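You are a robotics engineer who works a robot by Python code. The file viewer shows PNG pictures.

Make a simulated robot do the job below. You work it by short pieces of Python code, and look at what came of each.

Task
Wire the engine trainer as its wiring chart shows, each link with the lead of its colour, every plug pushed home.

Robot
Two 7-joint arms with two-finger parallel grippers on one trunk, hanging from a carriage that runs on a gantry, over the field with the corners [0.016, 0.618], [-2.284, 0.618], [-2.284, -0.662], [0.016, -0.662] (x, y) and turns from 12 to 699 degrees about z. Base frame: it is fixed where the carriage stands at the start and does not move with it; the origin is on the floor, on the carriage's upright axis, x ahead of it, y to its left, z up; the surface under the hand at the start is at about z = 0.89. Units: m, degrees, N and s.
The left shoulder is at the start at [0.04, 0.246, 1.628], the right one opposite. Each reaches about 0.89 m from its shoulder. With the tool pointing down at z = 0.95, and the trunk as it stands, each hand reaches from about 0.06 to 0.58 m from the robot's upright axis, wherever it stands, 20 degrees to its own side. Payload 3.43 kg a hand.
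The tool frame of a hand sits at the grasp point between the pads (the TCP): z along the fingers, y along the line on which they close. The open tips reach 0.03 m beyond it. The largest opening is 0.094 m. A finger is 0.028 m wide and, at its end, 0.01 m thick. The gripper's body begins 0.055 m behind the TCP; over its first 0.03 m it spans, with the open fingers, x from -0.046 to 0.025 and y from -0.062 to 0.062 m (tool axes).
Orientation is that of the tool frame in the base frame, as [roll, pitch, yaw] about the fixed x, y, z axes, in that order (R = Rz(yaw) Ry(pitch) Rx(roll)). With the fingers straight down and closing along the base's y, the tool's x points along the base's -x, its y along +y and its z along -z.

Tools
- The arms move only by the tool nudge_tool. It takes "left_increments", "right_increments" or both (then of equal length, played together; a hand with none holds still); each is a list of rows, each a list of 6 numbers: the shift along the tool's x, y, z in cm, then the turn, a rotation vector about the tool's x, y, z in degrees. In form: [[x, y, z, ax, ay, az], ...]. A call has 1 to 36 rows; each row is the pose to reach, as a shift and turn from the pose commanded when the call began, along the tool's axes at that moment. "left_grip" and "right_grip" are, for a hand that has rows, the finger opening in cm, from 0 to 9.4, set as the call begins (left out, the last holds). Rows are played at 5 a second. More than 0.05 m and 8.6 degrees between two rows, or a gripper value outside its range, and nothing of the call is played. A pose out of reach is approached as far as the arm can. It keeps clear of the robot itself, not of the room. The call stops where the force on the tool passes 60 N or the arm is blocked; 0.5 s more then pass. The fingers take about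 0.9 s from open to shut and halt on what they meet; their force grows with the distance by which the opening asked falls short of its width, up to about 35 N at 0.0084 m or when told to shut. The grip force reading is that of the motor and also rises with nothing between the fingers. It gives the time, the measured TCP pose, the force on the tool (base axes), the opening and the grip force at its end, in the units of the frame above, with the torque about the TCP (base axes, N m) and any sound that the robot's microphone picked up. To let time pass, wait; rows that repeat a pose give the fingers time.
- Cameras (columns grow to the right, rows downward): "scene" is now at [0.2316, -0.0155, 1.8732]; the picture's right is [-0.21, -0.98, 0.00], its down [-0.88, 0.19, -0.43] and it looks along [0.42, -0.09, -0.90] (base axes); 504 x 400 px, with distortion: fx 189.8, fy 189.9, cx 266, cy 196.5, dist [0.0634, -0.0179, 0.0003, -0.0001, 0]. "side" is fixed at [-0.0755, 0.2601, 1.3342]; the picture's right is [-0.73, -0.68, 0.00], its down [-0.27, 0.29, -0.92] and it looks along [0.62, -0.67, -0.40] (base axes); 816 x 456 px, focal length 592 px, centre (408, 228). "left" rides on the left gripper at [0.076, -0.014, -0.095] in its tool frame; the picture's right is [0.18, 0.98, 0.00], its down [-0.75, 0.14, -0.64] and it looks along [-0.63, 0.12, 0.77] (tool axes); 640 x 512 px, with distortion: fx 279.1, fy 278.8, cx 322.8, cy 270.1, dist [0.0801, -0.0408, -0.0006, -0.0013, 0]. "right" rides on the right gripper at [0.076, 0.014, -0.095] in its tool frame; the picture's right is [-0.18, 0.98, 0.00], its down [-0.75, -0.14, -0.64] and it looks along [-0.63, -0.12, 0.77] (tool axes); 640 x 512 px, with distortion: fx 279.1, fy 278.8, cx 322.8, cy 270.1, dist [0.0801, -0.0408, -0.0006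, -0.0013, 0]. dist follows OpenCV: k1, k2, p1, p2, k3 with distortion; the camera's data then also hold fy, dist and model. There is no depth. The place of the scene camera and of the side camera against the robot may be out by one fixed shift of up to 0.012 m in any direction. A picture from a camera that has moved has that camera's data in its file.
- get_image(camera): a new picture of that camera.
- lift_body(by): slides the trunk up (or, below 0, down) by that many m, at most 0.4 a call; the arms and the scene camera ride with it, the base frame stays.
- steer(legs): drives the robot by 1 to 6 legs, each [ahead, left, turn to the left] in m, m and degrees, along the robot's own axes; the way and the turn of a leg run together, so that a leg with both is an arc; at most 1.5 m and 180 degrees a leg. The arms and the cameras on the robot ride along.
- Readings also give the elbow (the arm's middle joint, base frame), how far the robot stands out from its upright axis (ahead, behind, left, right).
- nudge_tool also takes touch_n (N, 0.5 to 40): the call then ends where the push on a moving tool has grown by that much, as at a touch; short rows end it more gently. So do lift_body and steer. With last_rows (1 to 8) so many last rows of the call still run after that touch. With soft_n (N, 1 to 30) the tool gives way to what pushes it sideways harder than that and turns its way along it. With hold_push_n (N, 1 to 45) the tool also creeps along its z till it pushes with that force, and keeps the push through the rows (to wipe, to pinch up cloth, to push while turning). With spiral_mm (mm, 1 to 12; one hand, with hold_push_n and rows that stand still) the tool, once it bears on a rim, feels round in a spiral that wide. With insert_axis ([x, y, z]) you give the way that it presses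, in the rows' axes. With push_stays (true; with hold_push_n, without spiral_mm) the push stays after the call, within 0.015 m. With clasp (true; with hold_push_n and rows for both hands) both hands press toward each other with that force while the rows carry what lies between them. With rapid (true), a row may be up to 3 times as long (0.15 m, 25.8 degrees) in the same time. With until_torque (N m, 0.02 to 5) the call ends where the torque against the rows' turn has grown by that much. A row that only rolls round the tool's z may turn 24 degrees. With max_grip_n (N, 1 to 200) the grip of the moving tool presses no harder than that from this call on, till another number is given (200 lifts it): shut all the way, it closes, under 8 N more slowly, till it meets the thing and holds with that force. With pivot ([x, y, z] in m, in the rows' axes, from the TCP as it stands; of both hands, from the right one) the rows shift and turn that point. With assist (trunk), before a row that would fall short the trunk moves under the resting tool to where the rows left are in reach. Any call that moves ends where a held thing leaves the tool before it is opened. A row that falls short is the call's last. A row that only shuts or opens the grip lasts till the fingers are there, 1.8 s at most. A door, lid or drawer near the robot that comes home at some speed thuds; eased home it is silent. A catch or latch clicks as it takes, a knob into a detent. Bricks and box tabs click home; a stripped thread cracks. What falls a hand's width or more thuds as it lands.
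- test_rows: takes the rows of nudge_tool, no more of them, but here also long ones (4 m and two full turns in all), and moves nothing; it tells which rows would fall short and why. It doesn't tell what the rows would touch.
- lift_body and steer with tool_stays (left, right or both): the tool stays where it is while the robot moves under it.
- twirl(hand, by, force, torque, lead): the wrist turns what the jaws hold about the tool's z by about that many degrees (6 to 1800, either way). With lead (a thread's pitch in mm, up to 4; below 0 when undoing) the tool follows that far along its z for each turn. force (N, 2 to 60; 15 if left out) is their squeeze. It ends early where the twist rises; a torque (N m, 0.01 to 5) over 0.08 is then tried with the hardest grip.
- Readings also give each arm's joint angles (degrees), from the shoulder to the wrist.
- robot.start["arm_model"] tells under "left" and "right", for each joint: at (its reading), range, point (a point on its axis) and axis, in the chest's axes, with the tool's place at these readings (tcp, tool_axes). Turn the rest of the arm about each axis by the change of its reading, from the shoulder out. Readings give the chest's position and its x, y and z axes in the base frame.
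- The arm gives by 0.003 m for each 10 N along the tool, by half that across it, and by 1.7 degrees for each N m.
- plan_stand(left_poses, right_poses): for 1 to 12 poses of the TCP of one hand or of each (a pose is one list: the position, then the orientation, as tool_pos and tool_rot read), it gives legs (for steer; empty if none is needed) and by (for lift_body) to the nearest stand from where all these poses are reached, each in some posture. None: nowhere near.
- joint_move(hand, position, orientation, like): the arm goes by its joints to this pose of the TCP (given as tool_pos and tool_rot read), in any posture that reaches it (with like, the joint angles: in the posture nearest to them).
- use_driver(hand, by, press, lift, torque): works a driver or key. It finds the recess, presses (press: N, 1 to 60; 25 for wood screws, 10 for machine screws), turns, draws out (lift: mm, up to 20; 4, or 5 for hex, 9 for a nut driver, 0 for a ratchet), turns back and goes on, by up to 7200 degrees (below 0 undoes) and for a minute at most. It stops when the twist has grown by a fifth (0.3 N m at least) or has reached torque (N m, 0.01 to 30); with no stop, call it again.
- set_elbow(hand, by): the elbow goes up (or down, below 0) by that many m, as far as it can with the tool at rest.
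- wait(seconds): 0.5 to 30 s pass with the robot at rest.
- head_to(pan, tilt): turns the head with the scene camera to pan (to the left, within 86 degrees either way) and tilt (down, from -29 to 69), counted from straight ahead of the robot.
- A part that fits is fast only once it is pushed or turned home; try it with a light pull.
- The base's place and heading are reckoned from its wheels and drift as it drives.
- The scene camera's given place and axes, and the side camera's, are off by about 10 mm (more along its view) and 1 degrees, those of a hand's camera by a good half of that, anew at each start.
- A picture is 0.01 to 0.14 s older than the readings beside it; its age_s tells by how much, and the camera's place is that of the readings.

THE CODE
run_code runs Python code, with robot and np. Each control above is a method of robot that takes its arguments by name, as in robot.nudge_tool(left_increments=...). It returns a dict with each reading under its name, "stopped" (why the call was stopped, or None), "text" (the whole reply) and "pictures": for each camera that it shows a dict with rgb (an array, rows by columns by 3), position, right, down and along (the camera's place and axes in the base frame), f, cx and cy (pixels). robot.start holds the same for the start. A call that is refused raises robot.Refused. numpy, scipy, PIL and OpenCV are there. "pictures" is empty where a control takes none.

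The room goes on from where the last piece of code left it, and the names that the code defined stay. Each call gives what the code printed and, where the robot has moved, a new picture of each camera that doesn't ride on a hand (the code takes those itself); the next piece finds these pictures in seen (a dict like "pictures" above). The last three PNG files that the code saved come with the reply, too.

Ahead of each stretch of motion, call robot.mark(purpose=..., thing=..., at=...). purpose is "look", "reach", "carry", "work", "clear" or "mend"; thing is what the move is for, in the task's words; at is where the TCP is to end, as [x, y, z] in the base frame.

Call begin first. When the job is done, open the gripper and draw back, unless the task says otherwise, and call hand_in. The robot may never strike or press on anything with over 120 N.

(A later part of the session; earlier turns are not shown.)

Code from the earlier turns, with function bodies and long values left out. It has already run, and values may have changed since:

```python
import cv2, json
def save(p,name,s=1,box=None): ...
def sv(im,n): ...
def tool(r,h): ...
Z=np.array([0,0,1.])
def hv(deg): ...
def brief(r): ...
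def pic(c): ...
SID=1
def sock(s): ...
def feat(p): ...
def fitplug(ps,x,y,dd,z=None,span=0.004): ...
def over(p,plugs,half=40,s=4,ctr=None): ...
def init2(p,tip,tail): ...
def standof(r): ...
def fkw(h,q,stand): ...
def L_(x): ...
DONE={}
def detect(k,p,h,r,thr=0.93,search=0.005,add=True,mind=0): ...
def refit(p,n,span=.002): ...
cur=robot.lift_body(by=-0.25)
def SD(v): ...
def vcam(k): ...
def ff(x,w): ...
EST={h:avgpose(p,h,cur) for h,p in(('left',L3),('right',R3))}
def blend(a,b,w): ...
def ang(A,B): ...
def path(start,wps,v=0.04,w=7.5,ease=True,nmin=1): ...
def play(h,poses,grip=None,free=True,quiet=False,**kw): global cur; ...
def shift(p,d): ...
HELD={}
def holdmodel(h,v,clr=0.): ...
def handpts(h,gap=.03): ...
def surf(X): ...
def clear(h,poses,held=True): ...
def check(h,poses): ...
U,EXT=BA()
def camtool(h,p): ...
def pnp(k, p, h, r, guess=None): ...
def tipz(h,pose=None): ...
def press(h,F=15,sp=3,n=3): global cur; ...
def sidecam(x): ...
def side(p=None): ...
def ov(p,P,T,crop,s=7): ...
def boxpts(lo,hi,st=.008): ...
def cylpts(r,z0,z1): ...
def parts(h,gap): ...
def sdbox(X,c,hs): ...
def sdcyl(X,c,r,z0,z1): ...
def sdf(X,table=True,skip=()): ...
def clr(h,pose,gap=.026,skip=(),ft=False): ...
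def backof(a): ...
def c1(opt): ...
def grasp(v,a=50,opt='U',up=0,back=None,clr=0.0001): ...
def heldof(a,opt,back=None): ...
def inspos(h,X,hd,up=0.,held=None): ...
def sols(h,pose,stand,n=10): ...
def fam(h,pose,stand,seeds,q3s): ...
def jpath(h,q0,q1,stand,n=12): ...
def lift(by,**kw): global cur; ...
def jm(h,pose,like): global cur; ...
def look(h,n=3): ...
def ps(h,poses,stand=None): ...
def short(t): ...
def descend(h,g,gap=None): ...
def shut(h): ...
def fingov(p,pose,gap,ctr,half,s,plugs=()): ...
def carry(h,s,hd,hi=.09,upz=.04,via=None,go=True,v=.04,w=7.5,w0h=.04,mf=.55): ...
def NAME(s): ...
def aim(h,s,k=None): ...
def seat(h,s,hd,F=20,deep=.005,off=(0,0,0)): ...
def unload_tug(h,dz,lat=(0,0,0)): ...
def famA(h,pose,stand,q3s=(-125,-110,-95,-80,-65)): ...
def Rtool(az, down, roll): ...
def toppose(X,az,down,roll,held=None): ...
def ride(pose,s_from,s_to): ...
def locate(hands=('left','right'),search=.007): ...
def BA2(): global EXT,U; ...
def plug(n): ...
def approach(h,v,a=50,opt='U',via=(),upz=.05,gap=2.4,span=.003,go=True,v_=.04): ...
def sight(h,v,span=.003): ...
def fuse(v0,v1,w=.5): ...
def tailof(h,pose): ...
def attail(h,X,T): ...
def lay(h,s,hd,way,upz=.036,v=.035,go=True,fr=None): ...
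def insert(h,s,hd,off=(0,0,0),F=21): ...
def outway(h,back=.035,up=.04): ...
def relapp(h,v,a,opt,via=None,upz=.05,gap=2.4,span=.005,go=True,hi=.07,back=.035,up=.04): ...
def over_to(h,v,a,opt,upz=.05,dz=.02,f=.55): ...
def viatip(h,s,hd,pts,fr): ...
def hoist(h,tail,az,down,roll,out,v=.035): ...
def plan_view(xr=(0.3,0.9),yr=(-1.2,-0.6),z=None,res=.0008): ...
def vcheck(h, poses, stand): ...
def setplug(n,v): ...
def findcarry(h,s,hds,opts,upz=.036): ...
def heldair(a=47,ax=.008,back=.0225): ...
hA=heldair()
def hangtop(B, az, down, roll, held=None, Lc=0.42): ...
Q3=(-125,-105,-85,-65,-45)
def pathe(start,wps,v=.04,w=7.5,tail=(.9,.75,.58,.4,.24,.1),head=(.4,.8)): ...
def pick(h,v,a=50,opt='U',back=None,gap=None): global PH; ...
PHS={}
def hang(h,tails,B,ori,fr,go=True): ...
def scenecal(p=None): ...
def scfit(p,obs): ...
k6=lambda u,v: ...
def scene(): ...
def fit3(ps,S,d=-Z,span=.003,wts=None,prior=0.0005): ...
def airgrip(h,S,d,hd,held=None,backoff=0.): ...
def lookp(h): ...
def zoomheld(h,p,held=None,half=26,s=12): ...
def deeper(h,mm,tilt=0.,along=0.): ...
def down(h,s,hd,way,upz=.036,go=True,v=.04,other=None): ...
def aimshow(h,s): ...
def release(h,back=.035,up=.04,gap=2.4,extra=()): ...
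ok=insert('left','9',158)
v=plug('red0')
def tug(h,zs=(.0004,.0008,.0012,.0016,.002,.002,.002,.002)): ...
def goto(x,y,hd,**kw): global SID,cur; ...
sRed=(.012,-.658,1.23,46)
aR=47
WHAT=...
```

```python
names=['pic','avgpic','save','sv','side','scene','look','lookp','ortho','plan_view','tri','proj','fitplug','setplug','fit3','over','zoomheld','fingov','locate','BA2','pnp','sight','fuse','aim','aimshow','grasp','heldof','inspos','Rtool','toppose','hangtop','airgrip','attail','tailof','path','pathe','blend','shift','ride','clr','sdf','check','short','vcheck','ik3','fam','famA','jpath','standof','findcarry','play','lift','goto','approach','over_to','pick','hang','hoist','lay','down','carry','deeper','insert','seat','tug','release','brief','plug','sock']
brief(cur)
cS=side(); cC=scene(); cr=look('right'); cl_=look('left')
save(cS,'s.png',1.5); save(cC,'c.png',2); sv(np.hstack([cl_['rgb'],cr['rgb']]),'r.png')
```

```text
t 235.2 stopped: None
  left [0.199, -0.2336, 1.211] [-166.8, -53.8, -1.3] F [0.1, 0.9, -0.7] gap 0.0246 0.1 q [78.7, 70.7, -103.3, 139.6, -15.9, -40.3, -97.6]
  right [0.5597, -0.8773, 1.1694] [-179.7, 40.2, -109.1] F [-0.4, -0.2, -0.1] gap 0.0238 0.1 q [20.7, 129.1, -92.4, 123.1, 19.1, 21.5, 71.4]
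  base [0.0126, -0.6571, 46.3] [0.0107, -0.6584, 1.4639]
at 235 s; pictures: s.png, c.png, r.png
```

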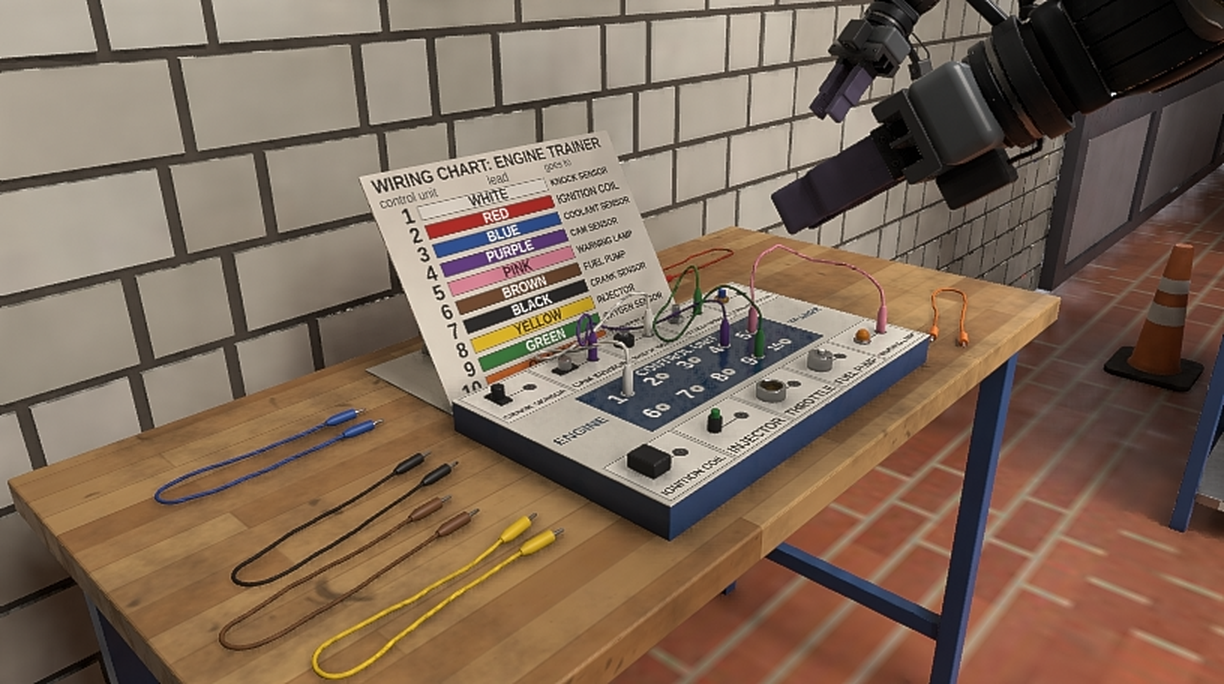

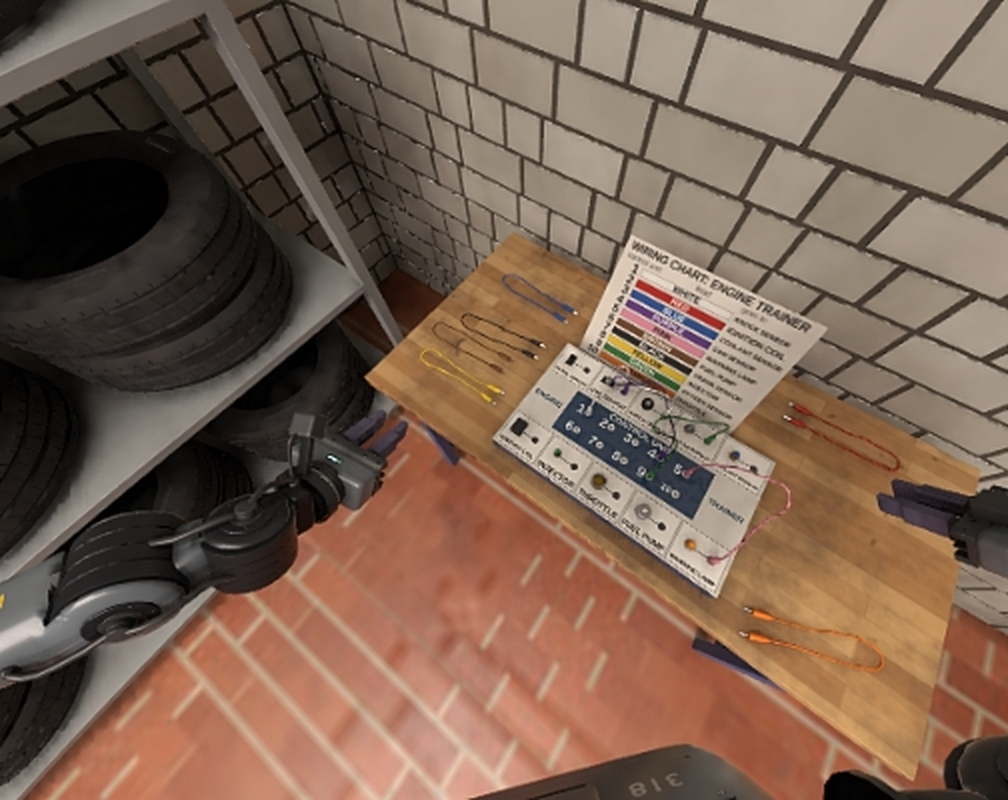

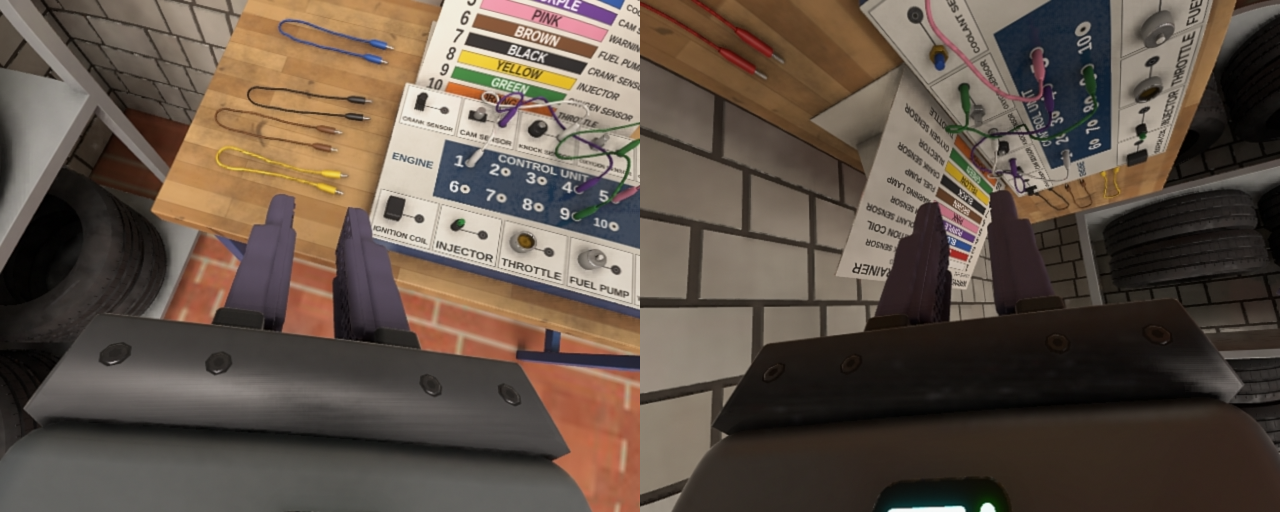

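```python
locate(); BA2()
v=plug('red0'); print(v, plug('red1'))
cr=look('right')
v1=fitplug(cr,*v,span=.004); v2=fitplug(cr,*plug('red1'),span=.004); print(v1,v2)
sv(np.hstack([over(cr,[SD(v1),SD(v2)],60,5),over(scene(),[SD(v1),SD(v2)],30,10)]),'o1.png')
g=grasp(v,aR,'U'); pre=grasp(v,aR,'U',0.05); print(g[0],pre[0])
st_now=standof(cur); print(st_now)
for dz in(.234,.2,.17):
    tg=shift(pre,[0,0,dz]); poses=path(EST['right'],[tg]); print(dz,len(poses),short(check('right',poses+[shift(g,[0,0,dz])])))
    print(famA('right',g,(st_now[0],st_now[1],st_now[2]-dz,st_now[3]),Q3)[:2])
```

```text
l4_2352 [('2', [-0.7, 1.6]), ('3', [-0.5, 1.5]), ('6', [-0.7, 1.4]), ('7', [-0.6, 1.5]), ('8', [-0.4, 1.4]), ('10', [-0.2, 1.3]), ('crank', [-1.1, 1.8]), ('ign', [-0.7, 1.3]), ('inj', [-0.5, 1.3]), ('thr', [-0.3, 1.3]), ('fuel', [-0.1, 1.3])]
r4_2352 [('7', [0.7, 0.1]), ('10', [1.2, 0.1]), ('cool', [2.1, 0.6]), ('inj', [0.6, -0.3]), ('thr', [0.8, -0.2])]
stand 4 [ 0.02  0.1  -0.13] pan [ 0.5376 -0.5419  0.8894 -0.0014] ext [0.  2.8 1.2] [-2.3 -1.7 -2.7]
[ 0.8183 -0.8124 91.9432] [ 0.8578 -0.8103 91.0526]
[ 0.8195 -0.8131 92.4282] [ 0.8593 -0.8113 92.2659]
[ 0.8194 -0.8466  0.8802] [ 0.8194 -0.8466  0.9302]
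(0.0107, -0.6584, 1.4639, 46.38572187154655)
0.234 9 OK
(np.float64(33.35106923359032), array([  68.1748,   74.9628, -105.    ,   35.3511,  -37.0596,   69.5839,   32.1595]))
0.2 9 OK
(np.float64(33.06516352802508), array([  59.2159,   73.7123, -105.    ,   35.0652,  -13.8103,   70.7291,   49.8182]))
0.17 9 OK
(-99, array([0., 0., 0., 0., 0., 0., 0.]))
at 235 s; pictures: scene, side, o1.png
```

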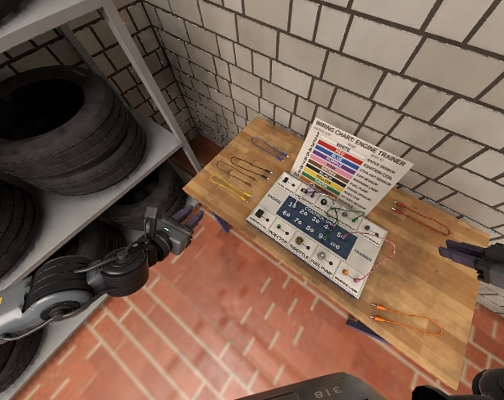

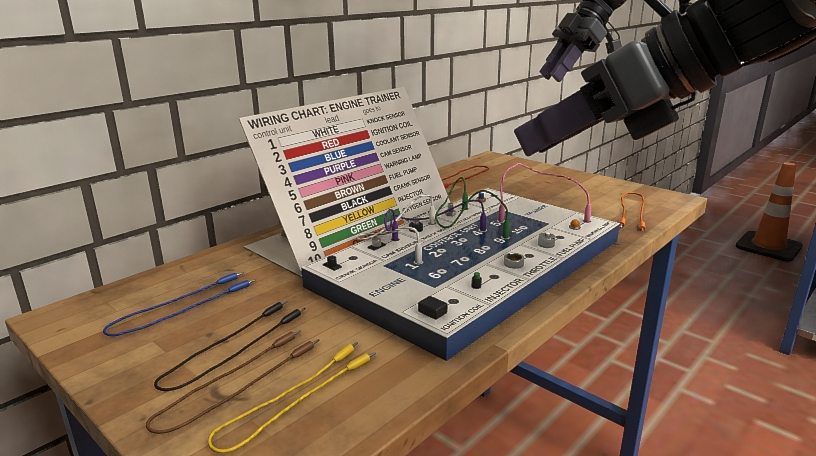

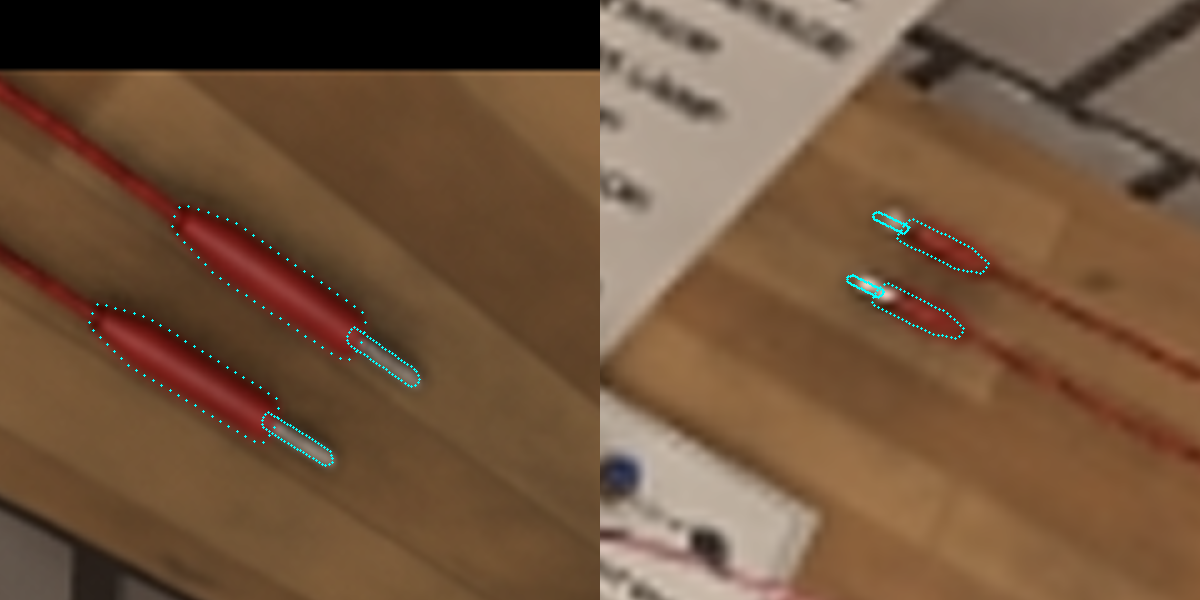

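```python
vA=v1.copy(); setplug('red0',v1); setplug('red1',v2)
g=grasp(vA,aR,'U')
for dz in(.234,.215):
    sL_=(st_now[0],st_now[1],st_now[2]-dz,st_now[3]); m,q,pts=famA('right',g,sL_,Q3); print(dz,round(m),np.round(q),'\n',np.round(pts,3))
print('clr',clr('right',g))
hR=heldof(aR,'U'); print(hR)
sU=st_now
for B,az in(((.48,-.56,1.09),100),((.44,-.48,1.09),115),((.40,-.43,1.09),125),((.36,-.38,1.09),135)):
    top=hangtop(B,az,10,75,hR); m,q,_=famA('right',top,sU,Q3); B0=np.array(B)+[-.02,.02,-.06]
    o=[(hd,round(famA('left',airgrip('left',B0,-Z,hd),sU,Q3)[0])) for hd in(135,150,165,180)]
    print(B,az,np.round(top[0],3),round(m),np.round(q).astype(int).tolist(),o)
for hd in(200,215,230,245):
    X=sock('2'); p=inspos('right',X,hd,0,hR); m,q,_=famA('right',p,sU,Q3); print('R 2',hd,round(m),np.round(q).astype(int).tolist(),clr('right',p,.024))
for hd in(160,175,190,205):
    X=sock('ign'); p=inspos('left',X,hd,0,hA); m,q,_=famA('left',p,sU,Q3); print('L ign',hd,round(m),np.round(q).astype(int).tolist(),clr('left',p,.024))
```

```text
0.234 29 [  68.   72. -105.   31.  -41.   72.   28.] 
 [[ 0.164 -0.749  1.23 ]
 [ 0.217 -0.799  1.23 ]
 [ 0.306 -0.846  1.218]
 [ 0.525 -0.93   1.173]
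 [ 0.791 -0.961  1.074]
 [ 0.827 -0.986  1.01 ]
 [ 0.825 -0.946  0.972]]
0.215 31 [  63.   73. -105.   33.  -26.   72.   40.] 
 [[ 0.164 -0.749  1.249]
 [ 0.217 -0.799  1.249]
 [ 0.305 -0.847  1.236]
 [ 0.521 -0.938  1.185]
 [ 0.779 -0.967  1.068]
 [ 0.827 -0.986  1.01 ]
 [ 0.825 -0.946  0.972]]
clr [89, 49, 25]
(array([-0.0051,  0.    ,  0.042 ]), array([-0.682 ,  0.    ,  0.7314]))
(0.48, -0.56, 1.09) 100 [ 0.406 -0.531  1.461] -7 [149, 109, -125, 151, -34, 10, 24] [(135, 27), (150, 28), (165, 27), (180, 24)]
(0.44, -0.48, 1.09) 115 [ 0.361 -0.471  1.461] 0 [57, 86, -45, 144, -17, 13, 21] [(135, 39), (150, 41), (165, 40), (180, 38)]
(0.4, -0.43, 1.09) 125 [ 0.32  -0.435  1.461] 4 [60, 70, -45, 140, -27, 15, 19] [(135, 42), (150, 43), (165, 38), (180, 35)]
(0.36, -0.38, 1.09) 135 [ 0.282 -0.399  1.461] 11 [62, 55, -45, 133, -36, 17, 14] [(135, 42), (150, 39), (165, 34), (180, 31)]
R 2 200 48 [15, 36, -65, 95, 36, -65, -120] [2, 32, 130]
R 2 215 45 [15, 45, -65, 99, 19, -54, -114] [2, 33, 127]
R 2 230 45 [31, 54, -85, 99, 10, -42, -103] [2, 29, 117]
R 2 245 46 [33, 57, -85, 98, 4, -27, -109] [2, 25, 113]
L ign 160 42 [56, 19, -105, 75, -14, -9, -116] [-3, 51, 131]
L ign 175 43 [41, 20, -85, 79, -14, -27, -124] [2, 60, 131]
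L ign 190 41 [37, 18, -85, 81, -4, -40, -120] [3, 59, 132]
L ign 205 36 [33, 13, -85, 80, 9, -51, -119] [3, 48, 132]
at 235 s; pictures: none, as the robot has not moved
```

```python
dz=.225; pre=grasp(vA,aR,'U',0.05)
poses=path(EST['right'],[shift(pre,[0,0,dz])]); print(np.min([clr('right',p) for p in poses],0), short(check('right',poses)))
robot.mark(purpose='reach',thing=WHAT,at=L_(g[0]))
play('right',poses,grip=2.4)
print(cur['right_elbow'] if 'right_elbow' in cur else [k for k in cur])
```

```text
[ 89  63 115] OK
t 239.2 right n 9 stop: None err mm [ 0.3  0.8 -2.1] deg 0.2 F [0.2, -0.2, 0.1] gap 0.0238 0.1 q [80, 75, -112, 34, -52, 70, 22] []
[0.5258, -0.94, 1.4317]
at 239 s; pictures: scene, side
```

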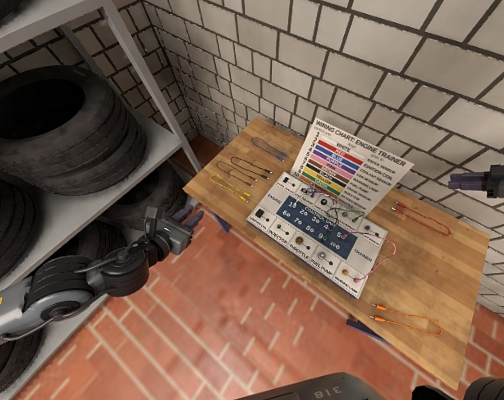

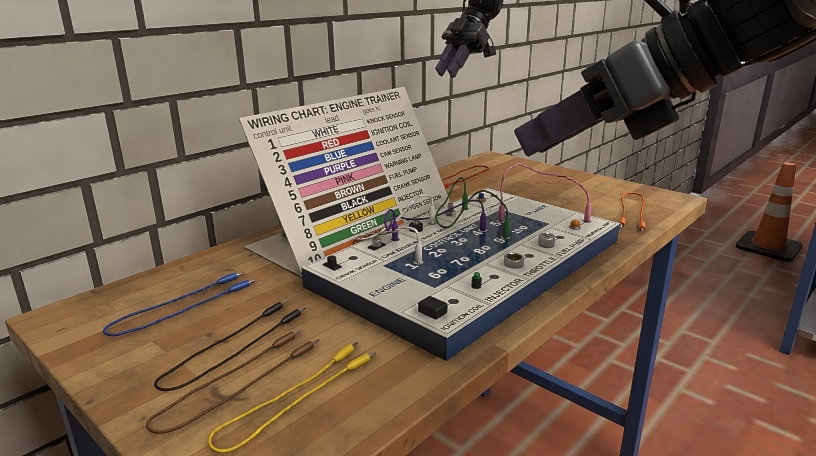

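```python
lift(-.223)
vN=sight('right',vA); print(tool(cur,'right')[0],pre[0]); brief(cur)
```

```text
t 242.7 lift None [0.0126, -0.6589, 1.242]
plug [ 0.8187 -0.8164 92.7753] shift [-0.9 -3.3  0.3]
[ 0.8189 -0.8472  0.9302] [ 0.821  -0.8473  0.9302]
t 242.7 stopped: None
  left [0.2008, -0.2335, 0.9892] [-166.6, -53.9, -1.3] F [0.1, -0.7, -0.3] gap 0.0246 0.1 q [78.1, 70.7, -103.3, 139.4, -15.2, -40.4, -98.3]
  right [0.8189, -0.8472, 0.9302] [-179.7, 47.2, -87.4] F [0.8, 0.7, -0.3] gap 0.0238 0.0 q [79.7, 75.3, -111.3, 34.3, -51.5, 69.9, 21.7]
  base [0.0127, -0.6571, 46.3] [0.0126, -0.6589, 1.242]
at 243 s; pictures: scene, side, o1.png
```

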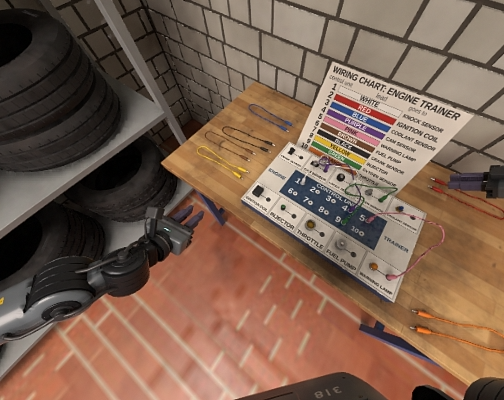

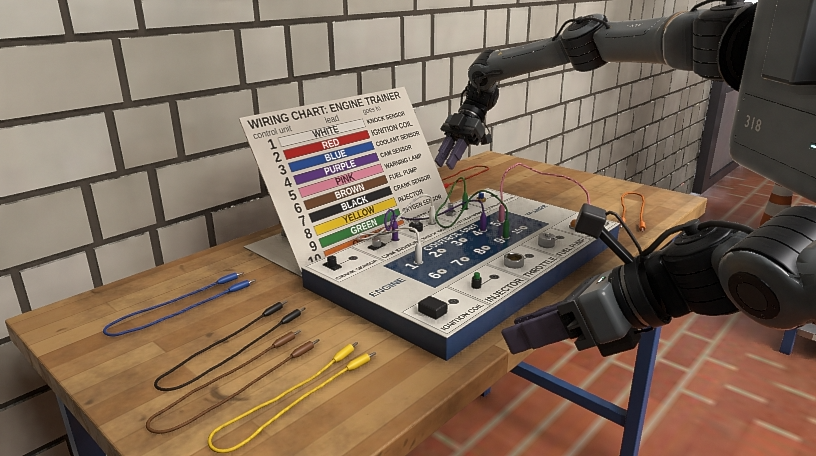

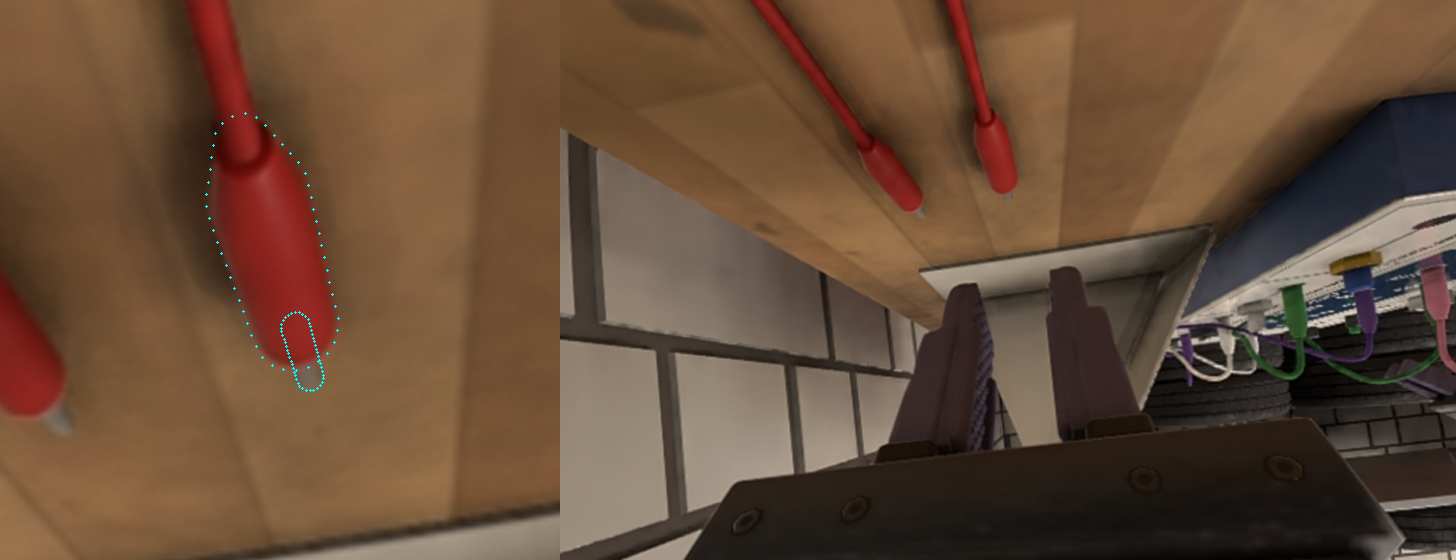

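```python
vP=fuse(vA,vN,.45); print(vP)
ok=pick('right',vP,aR)
sv(np.hstack([zoomheld('right',PHS['right']),cv2.resize(PHS['right']['rgb'][:400],(998,624),interpolation=cv2.INTER_CUBIC)]),'o1.png')
```

```text
[ 0.8186 -0.8149 92.7753]
t 245.3 right n 7 stop: None err mm [1.  0.9 2.1] deg 0.5 F [-0.5, -0.1, 1.4] gap 0.0238 0.1 q [64, 70, -104, 26, -40, 74, 28] []
t 246.3 right n 1 stop: None err mm [0.6 0.5 0.6] deg 0.2 F [-0.7, -0.7, -0.3] gap 0.0101 34.8 q [64, 70, -104, 26, -40, 74, 28] []
dz 1.5 held True
at 246 s; pictures: scene, side, o1.png
```

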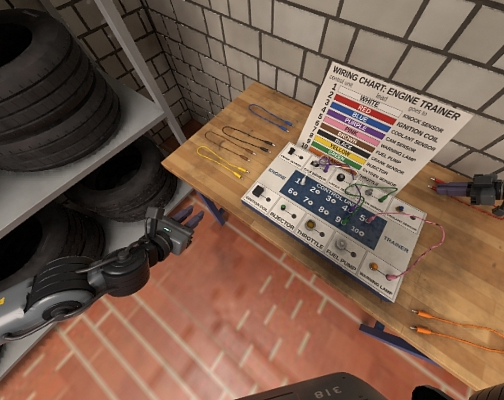

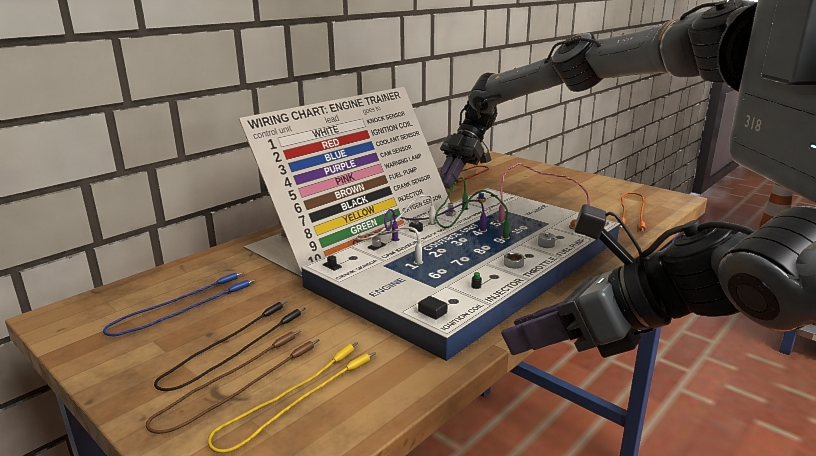

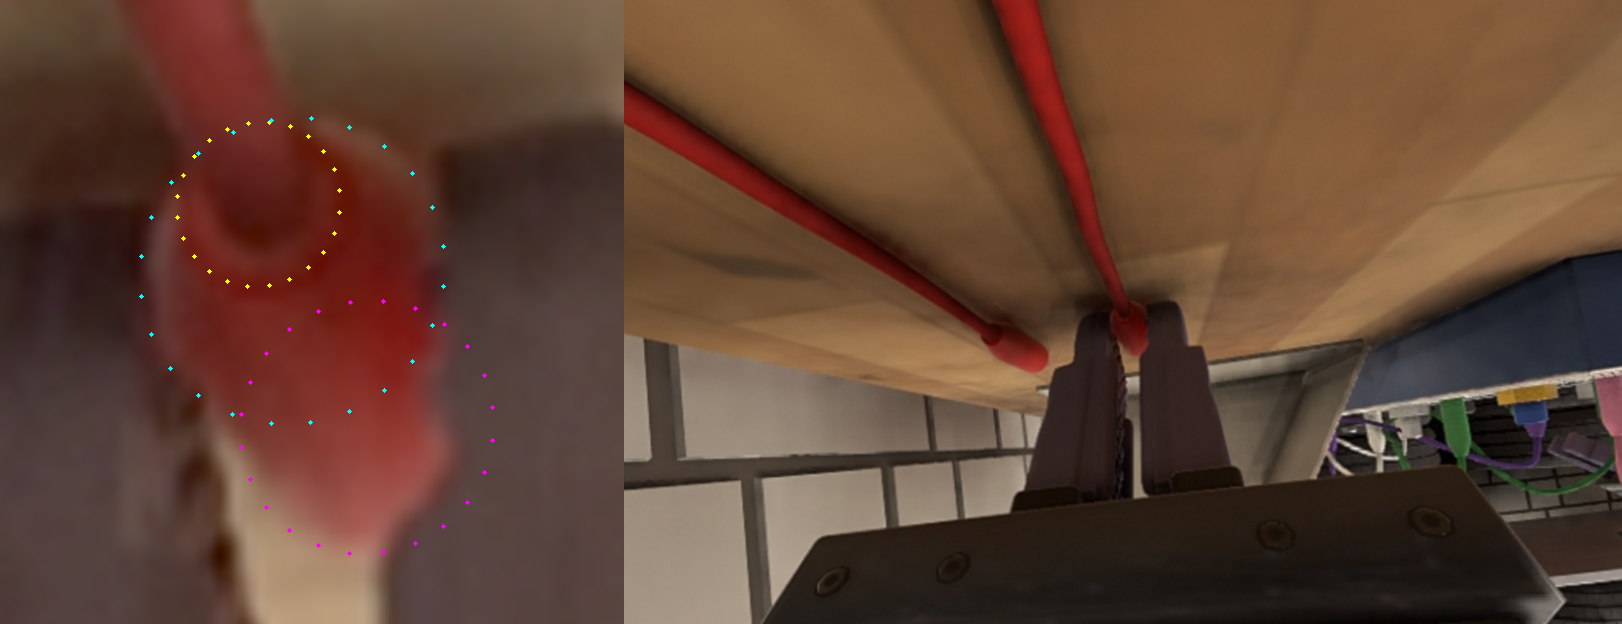

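```python
s_=standof(cur); sU=(s_[0],s_[1],1.462,s_[3]); res=[]
for B in((.42,-.36,1.09),(.38,-.33,1.09),(.42,-.30,1.09),(.36,-.38,1.09)):
    for az,dn,ro in((135,10,75),(120,10,75),(105,10,75),(90,10,75),(105,10,90),(120,0,90)):
        top=hangtop(B,az,dn,ro,HELD['right']); m,q,_=famA('right',top,sU,(-105,-85,-65,-45))
        print(B,(az,dn,ro),np.round(top[0],3),round(m),np.round(q).astype(int).tolist())
    B0=np.array(B)+[-.02,.02,-.06]
    print('   left',[(hd,round(famA('left',airgrip('left',B0,-Z,hd),sU,Q3)[0])) for hd in(150,170,185)])
```

```text
(0.42, -0.36, 1.09) (135, 10, 75) [ 0.342 -0.379  1.461] 22 [63, 54, -45, 122, -39, 25, 8]
(0.42, -0.36, 1.09) (120, 10, 75) [ 0.34  -0.358  1.461] 15 [62, 53, -45, 129, -37, 5, 15]
(0.42, -0.36, 1.09) (105, 10, 75) [ 0.343 -0.337  1.461] 11 [62, 49, -45, 133, -40, -17, 20]
(0.42, -0.36, 1.09) (90, 10, 75) [ 0.352 -0.318  1.461] 10 [63, 40, -45, 134, -49, -40, 28]
(0.42, -0.36, 1.09) (105, 10, 90) [ 0.342 -0.341  1.447] 10 [59, 50, -45, 134, -39, -18, 3]
(0.42, -0.36, 1.09) (120, 0, 90) [ 0.339 -0.361  1.451] 14 [52, 55, -45, 130, -23, 5, -8]
   left [(150, 45), (170, 43), (185, 41)]
(0.38, -0.33, 1.09) (135, 10, 75) [ 0.302 -0.349  1.461] 22 [63, 45, -45, 122, -42, 17, 9]
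(0.38, -0.33, 1.09) (120, 10, 75) [ 0.3   -0.328  1.461] 16 [62, 43, -45, 128, -42, -4, 15]
(0.38, -0.33, 1.09) (105, 10, 75) [ 0.303 -0.307  1.461] 13 [62, 37, -45, 131, -46, -26, 20]
(0.38, -0.33, 1.09) (90, 10, 75) [ 0.312 -0.288  1.461] 13 [62, 28, -45, 131, -54, -48, 27]
(0.38, -0.33, 1.09) (105, 10, 90) [ 0.302 -0.311  1.447] 12 [59, 38, -45, 132, -44, -27, 3]
(0.38, -0.33, 1.09) (120, 0, 90) [ 0.299 -0.331  1.451] 14 [52, 45, -45, 130, -28, -3, -10]
   left [(150, 45), (170, 39), (185, 36)]
(0.42, -0.3, 1.09) (135, 10, 75) [ 0.342 -0.319  1.461] 32 [65, 42, -45, 112, -46, 22, 3]
(0.42, -0.3, 1.09) (120, 10, 75) [ 0.34  -0.298  1.461] 25 [63, 41, -45, 119, -43, 1, 9]
(0.42, -0.3, 1.09) (105, 10, 75) [ 0.343 -0.277  1.461] 21 [62, 37, -45, 123, -43, -20, 14]
(0.42, -0.3, 1.09) (90, 10, 75) [ 0.352 -0.258  1.461] 21 [62, 30, -45, 123, -46, -42, 17]
(0.42, -0.3, 1.09) (105, 10, 90) [ 0.342 -0.281  1.447] 20 [60, 38, -45, 124, -42, -21, -3]
(0.42, -0.3, 1.09) (120, 0, 90) [ 0.339 -0.301  1.451] 23 [54, 43, -45, 121, -29, 3, -13]
   left [(150, 44), (170, 48), (185, 45)]
(0.36, -0.38, 1.09) (135, 10, 75) [ 0.282 -0.399  1.461] 11 [62, 54, -45, 133, -36, 17, 14]
(0.36, -0.38, 1.09) (120, 10, 75) [ 0.28  -0.378  1.461] 5 [62, 51, -45, 139, -38, -5, 21]
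(0.36, -0.38, 1.09) (105, 10, 75) [ 0.283 -0.357  1.461] 2 [64, 44, -45, 142, -46, -27, 29]
(0.36, -0.38, 1.09) (90, 10, 75) [ 0.292 -0.338  1.461] 3 [66, 32, -45, 141, -65, -49, 44]
(0.36, -0.38, 1.09) (105, 10, 90) [ 0.282 -0.361  1.447] 1 [60, 45, -45, 143, -44, -28, 11]
(0.36, -0.38, 1.09) (120, 0, 90) [ 0.279 -0.381  1.451] 4 [50, 53, -45, 140, -24, -5, -6]
   left [(150, 39), (170, 33), (185, 29)]
at 246 s; pictures: none, as the robot has not moved
```

```python
B=(.43,-.33,1.09); ori=(130,10,75); tails=[(.74,-.93,1.33),(.58,-.90,1.52),(.45,-.62,1.53)]; fr=[.3,.6,.85]
e=shift(EST['right'],[0,0,1.462-s_[2]]); top=hangtop(B,*ori,HELD['right']); w0=(e[0]+[0,0,.05],blend(e,top,.04)[1])
poses=pathe(e,[w0]+[attail('right',t,blend(e,top,f)[1]) for t,f in zip(tails,fr)]+[top],v=.043)
print(len(poses),tailof('right',top)); t=vcheck('right',poses,sU); print(t)
```

```text
32 [ 0.356  -0.3186  1.4536]
every row is in reach
at 246 s; pictures: scene, side
```

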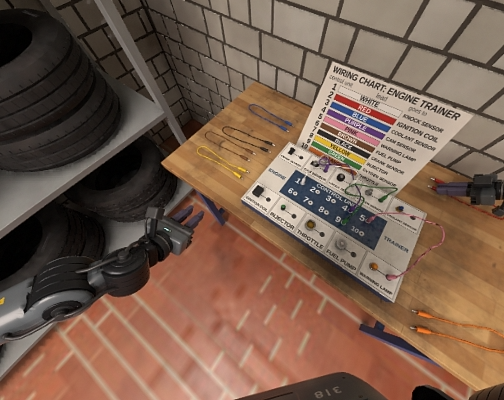

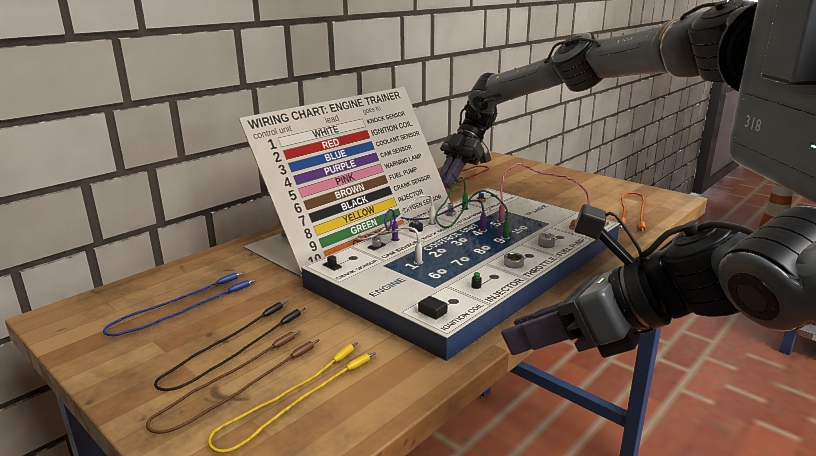

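```python
robot.mark(purpose='carry',thing='red lead, lifted to hang its other plug before the free hand',at=L_(top[0]))
lift(1.462-s_[2])
print(cur['right_finger_gap'])
if .0088<cur['right_finger_gap']<.011:
    hang('right',tails,B,ori,fr)
    cS0=side(); cC0=scene(); save(cS0,'s.png',2,(250,0,750,400)); save(cC0,'c.png',3,(130,60,430,330))
```

```text
t 249.4 lift None [0.0111, -0.6574, 1.4569]
0.0101
32 OK [ 92  61 108] tail at [ 0.356  -0.3186  1.4536]
t 258.2 right n 32 stop: None err mm [-4.5 -3.8  1. ] deg 0.7 F [0.0, -0.6, -1.3] gap 0.0101 34.7 q [-42, 136, 34, 120, 28, 21, 32] []
at 259 s; pictures: scene, side, s.png, c.png
```

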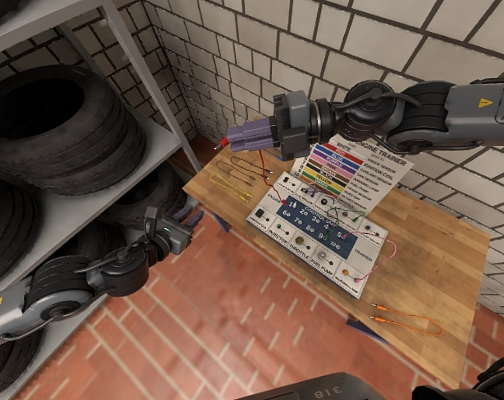

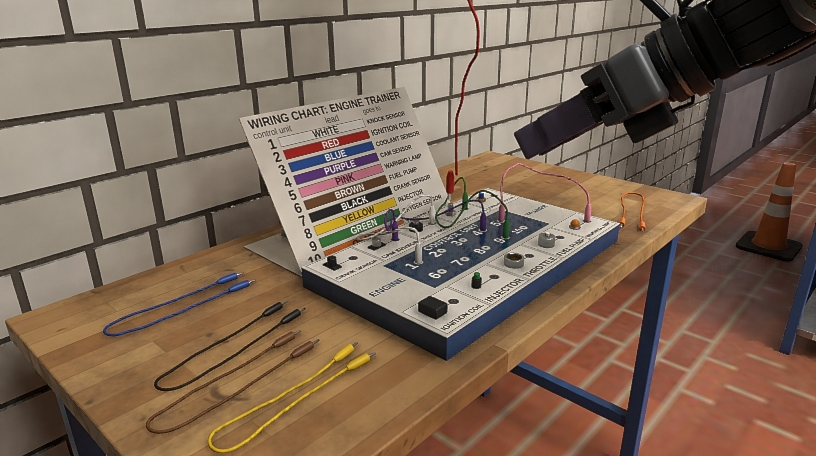

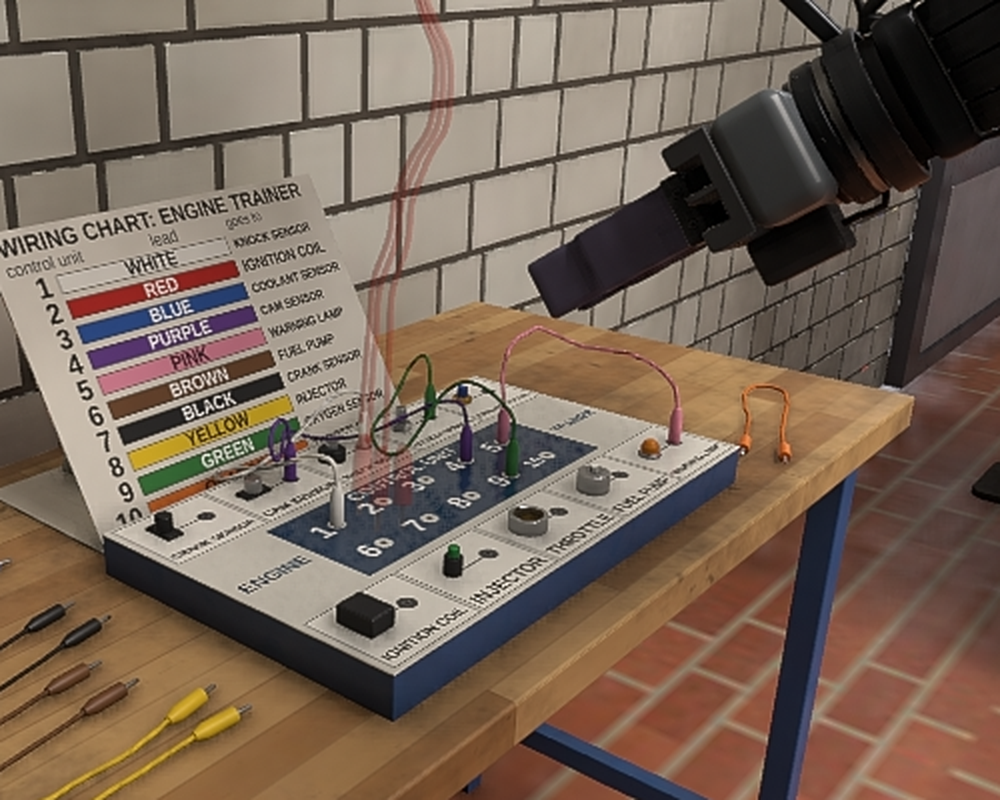

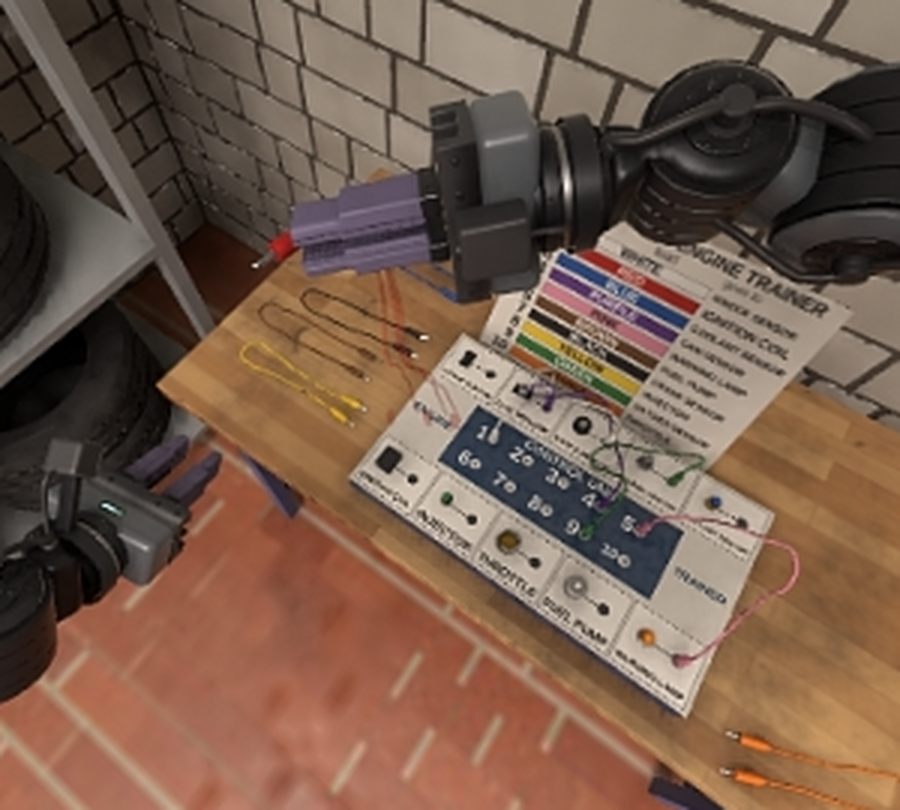

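```python
def redtrack(n=6,col=(200,30,30),box=(380,120,520,300)):
    o=[]
    for i in range(n):
        p=pic('side'); o.append(p['rgb'][box[1]:box[3],box[0]:box[2]])
    return np.hstack(o)
cur=robot.wait(seconds=2.5)
sv(cv2.resize(redtrack(5),None,fx=2,fy=2,interpolation=cv2.INTER_CUBIC),'o1.png')
cS0=side(); cC0=scene(); save(cS0,'s.png',6,(400,140,520,260)); save(cC0,'c.png',10,(235,145,305,215)); brief(cur); print(cur['right_elbow'])
```

```text
t 265.4 stopped: None
  left [0.1994, -0.2335, 1.2084] [-166.6, -53.8, -1.3] F [-0.7, -0.4, 0.0] gap 0.0246 0.0 q [78.2, 70.8, -102.7, 139.6, -16.1, -40.4, -97.6]
  right [0.3468, -0.3459, 1.4623] [-100.5, 15.0, 37.9] F [-0.1, 0.8, 0.4] gap 0.0101 35.1 q [-42.1, 136.2, 34.1, 120.1, 28.1, 21.1, 32.0]
  base [0.0126, -0.6571, 46.3] [0.0108, -0.6586, 1.4589]
[0.5077, -0.8135, 1.6346]
at 267 s; pictures: scene, side, o1.png, s.png, c.png
```

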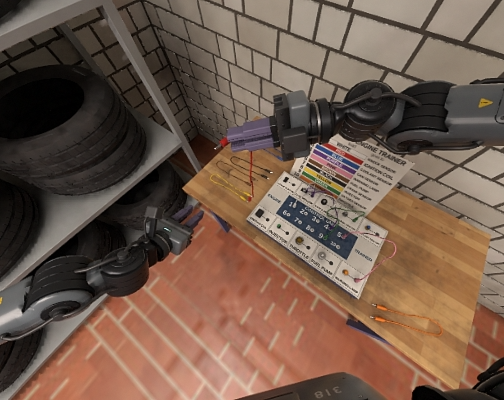

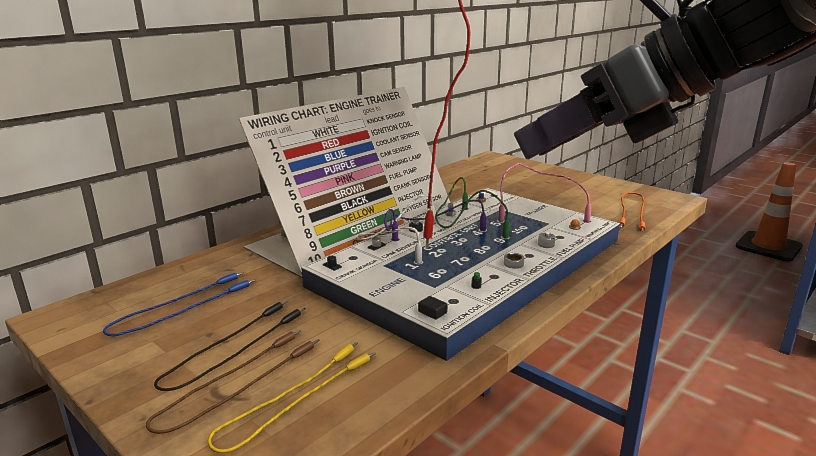

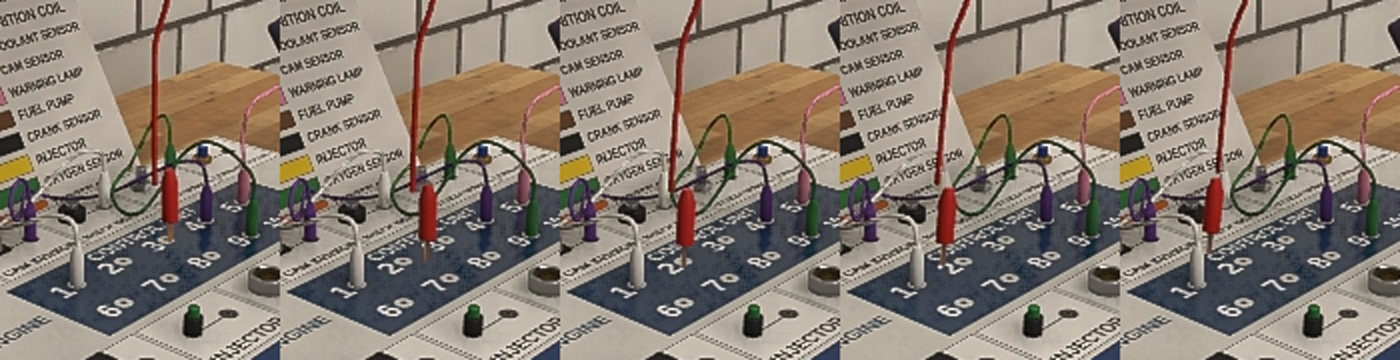

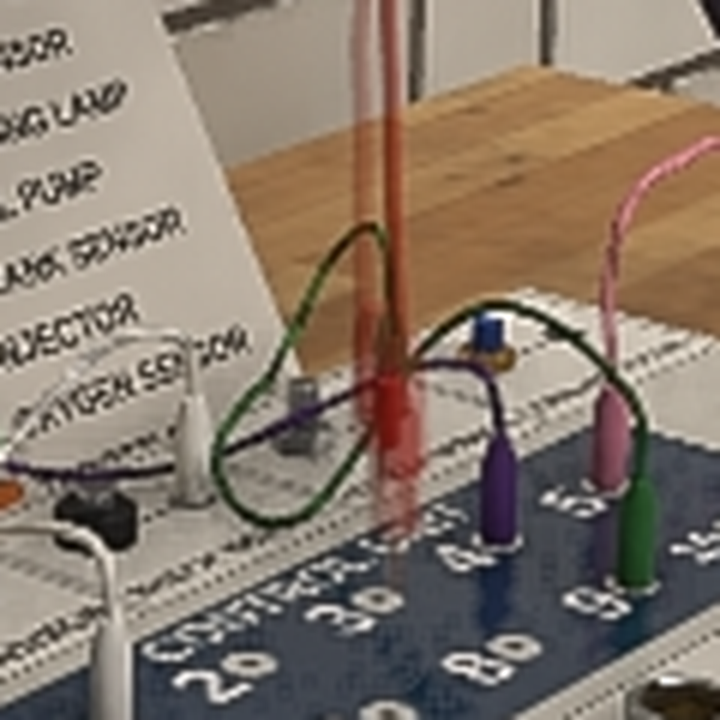

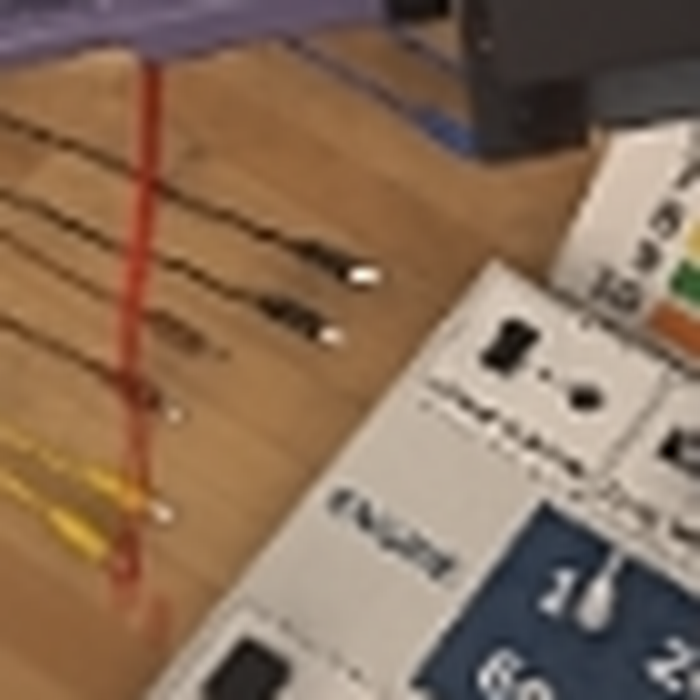

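```python
def swing(n=14,box=(390,130,500,290),cam='side',s=3):
    ims=[];ts=[]
    for i in range(n):
        r=robot.get_image(camera=cam); p=r['pictures'][cam]; ims.append(p['rgb'][box[1]:box[3],box[0]:box[2]].astype(float)); ts.append(r.get('clock'))
    A=np.array(ims); md=np.median(A,0); dv=np.abs(A-md).sum(3); mx=np.take_along_axis(A,dv.argmax(0)[None,:,:,None],0)[0]
    print(ts[0],ts[-1])
    return cv2.resize(np.hstack([A[-1],mx]).astype(np.uint8),None,fx=s,fy=s,interpolation=cv2.INTER_CUBIC)
a_=swing(); cur=robot.wait(seconds=15); b_=swing(); sv(np.hstack([a_,b_]),'o1.png')
```

```text
None None
None None
at 288 s; pictures: scene, side, o1.png
```

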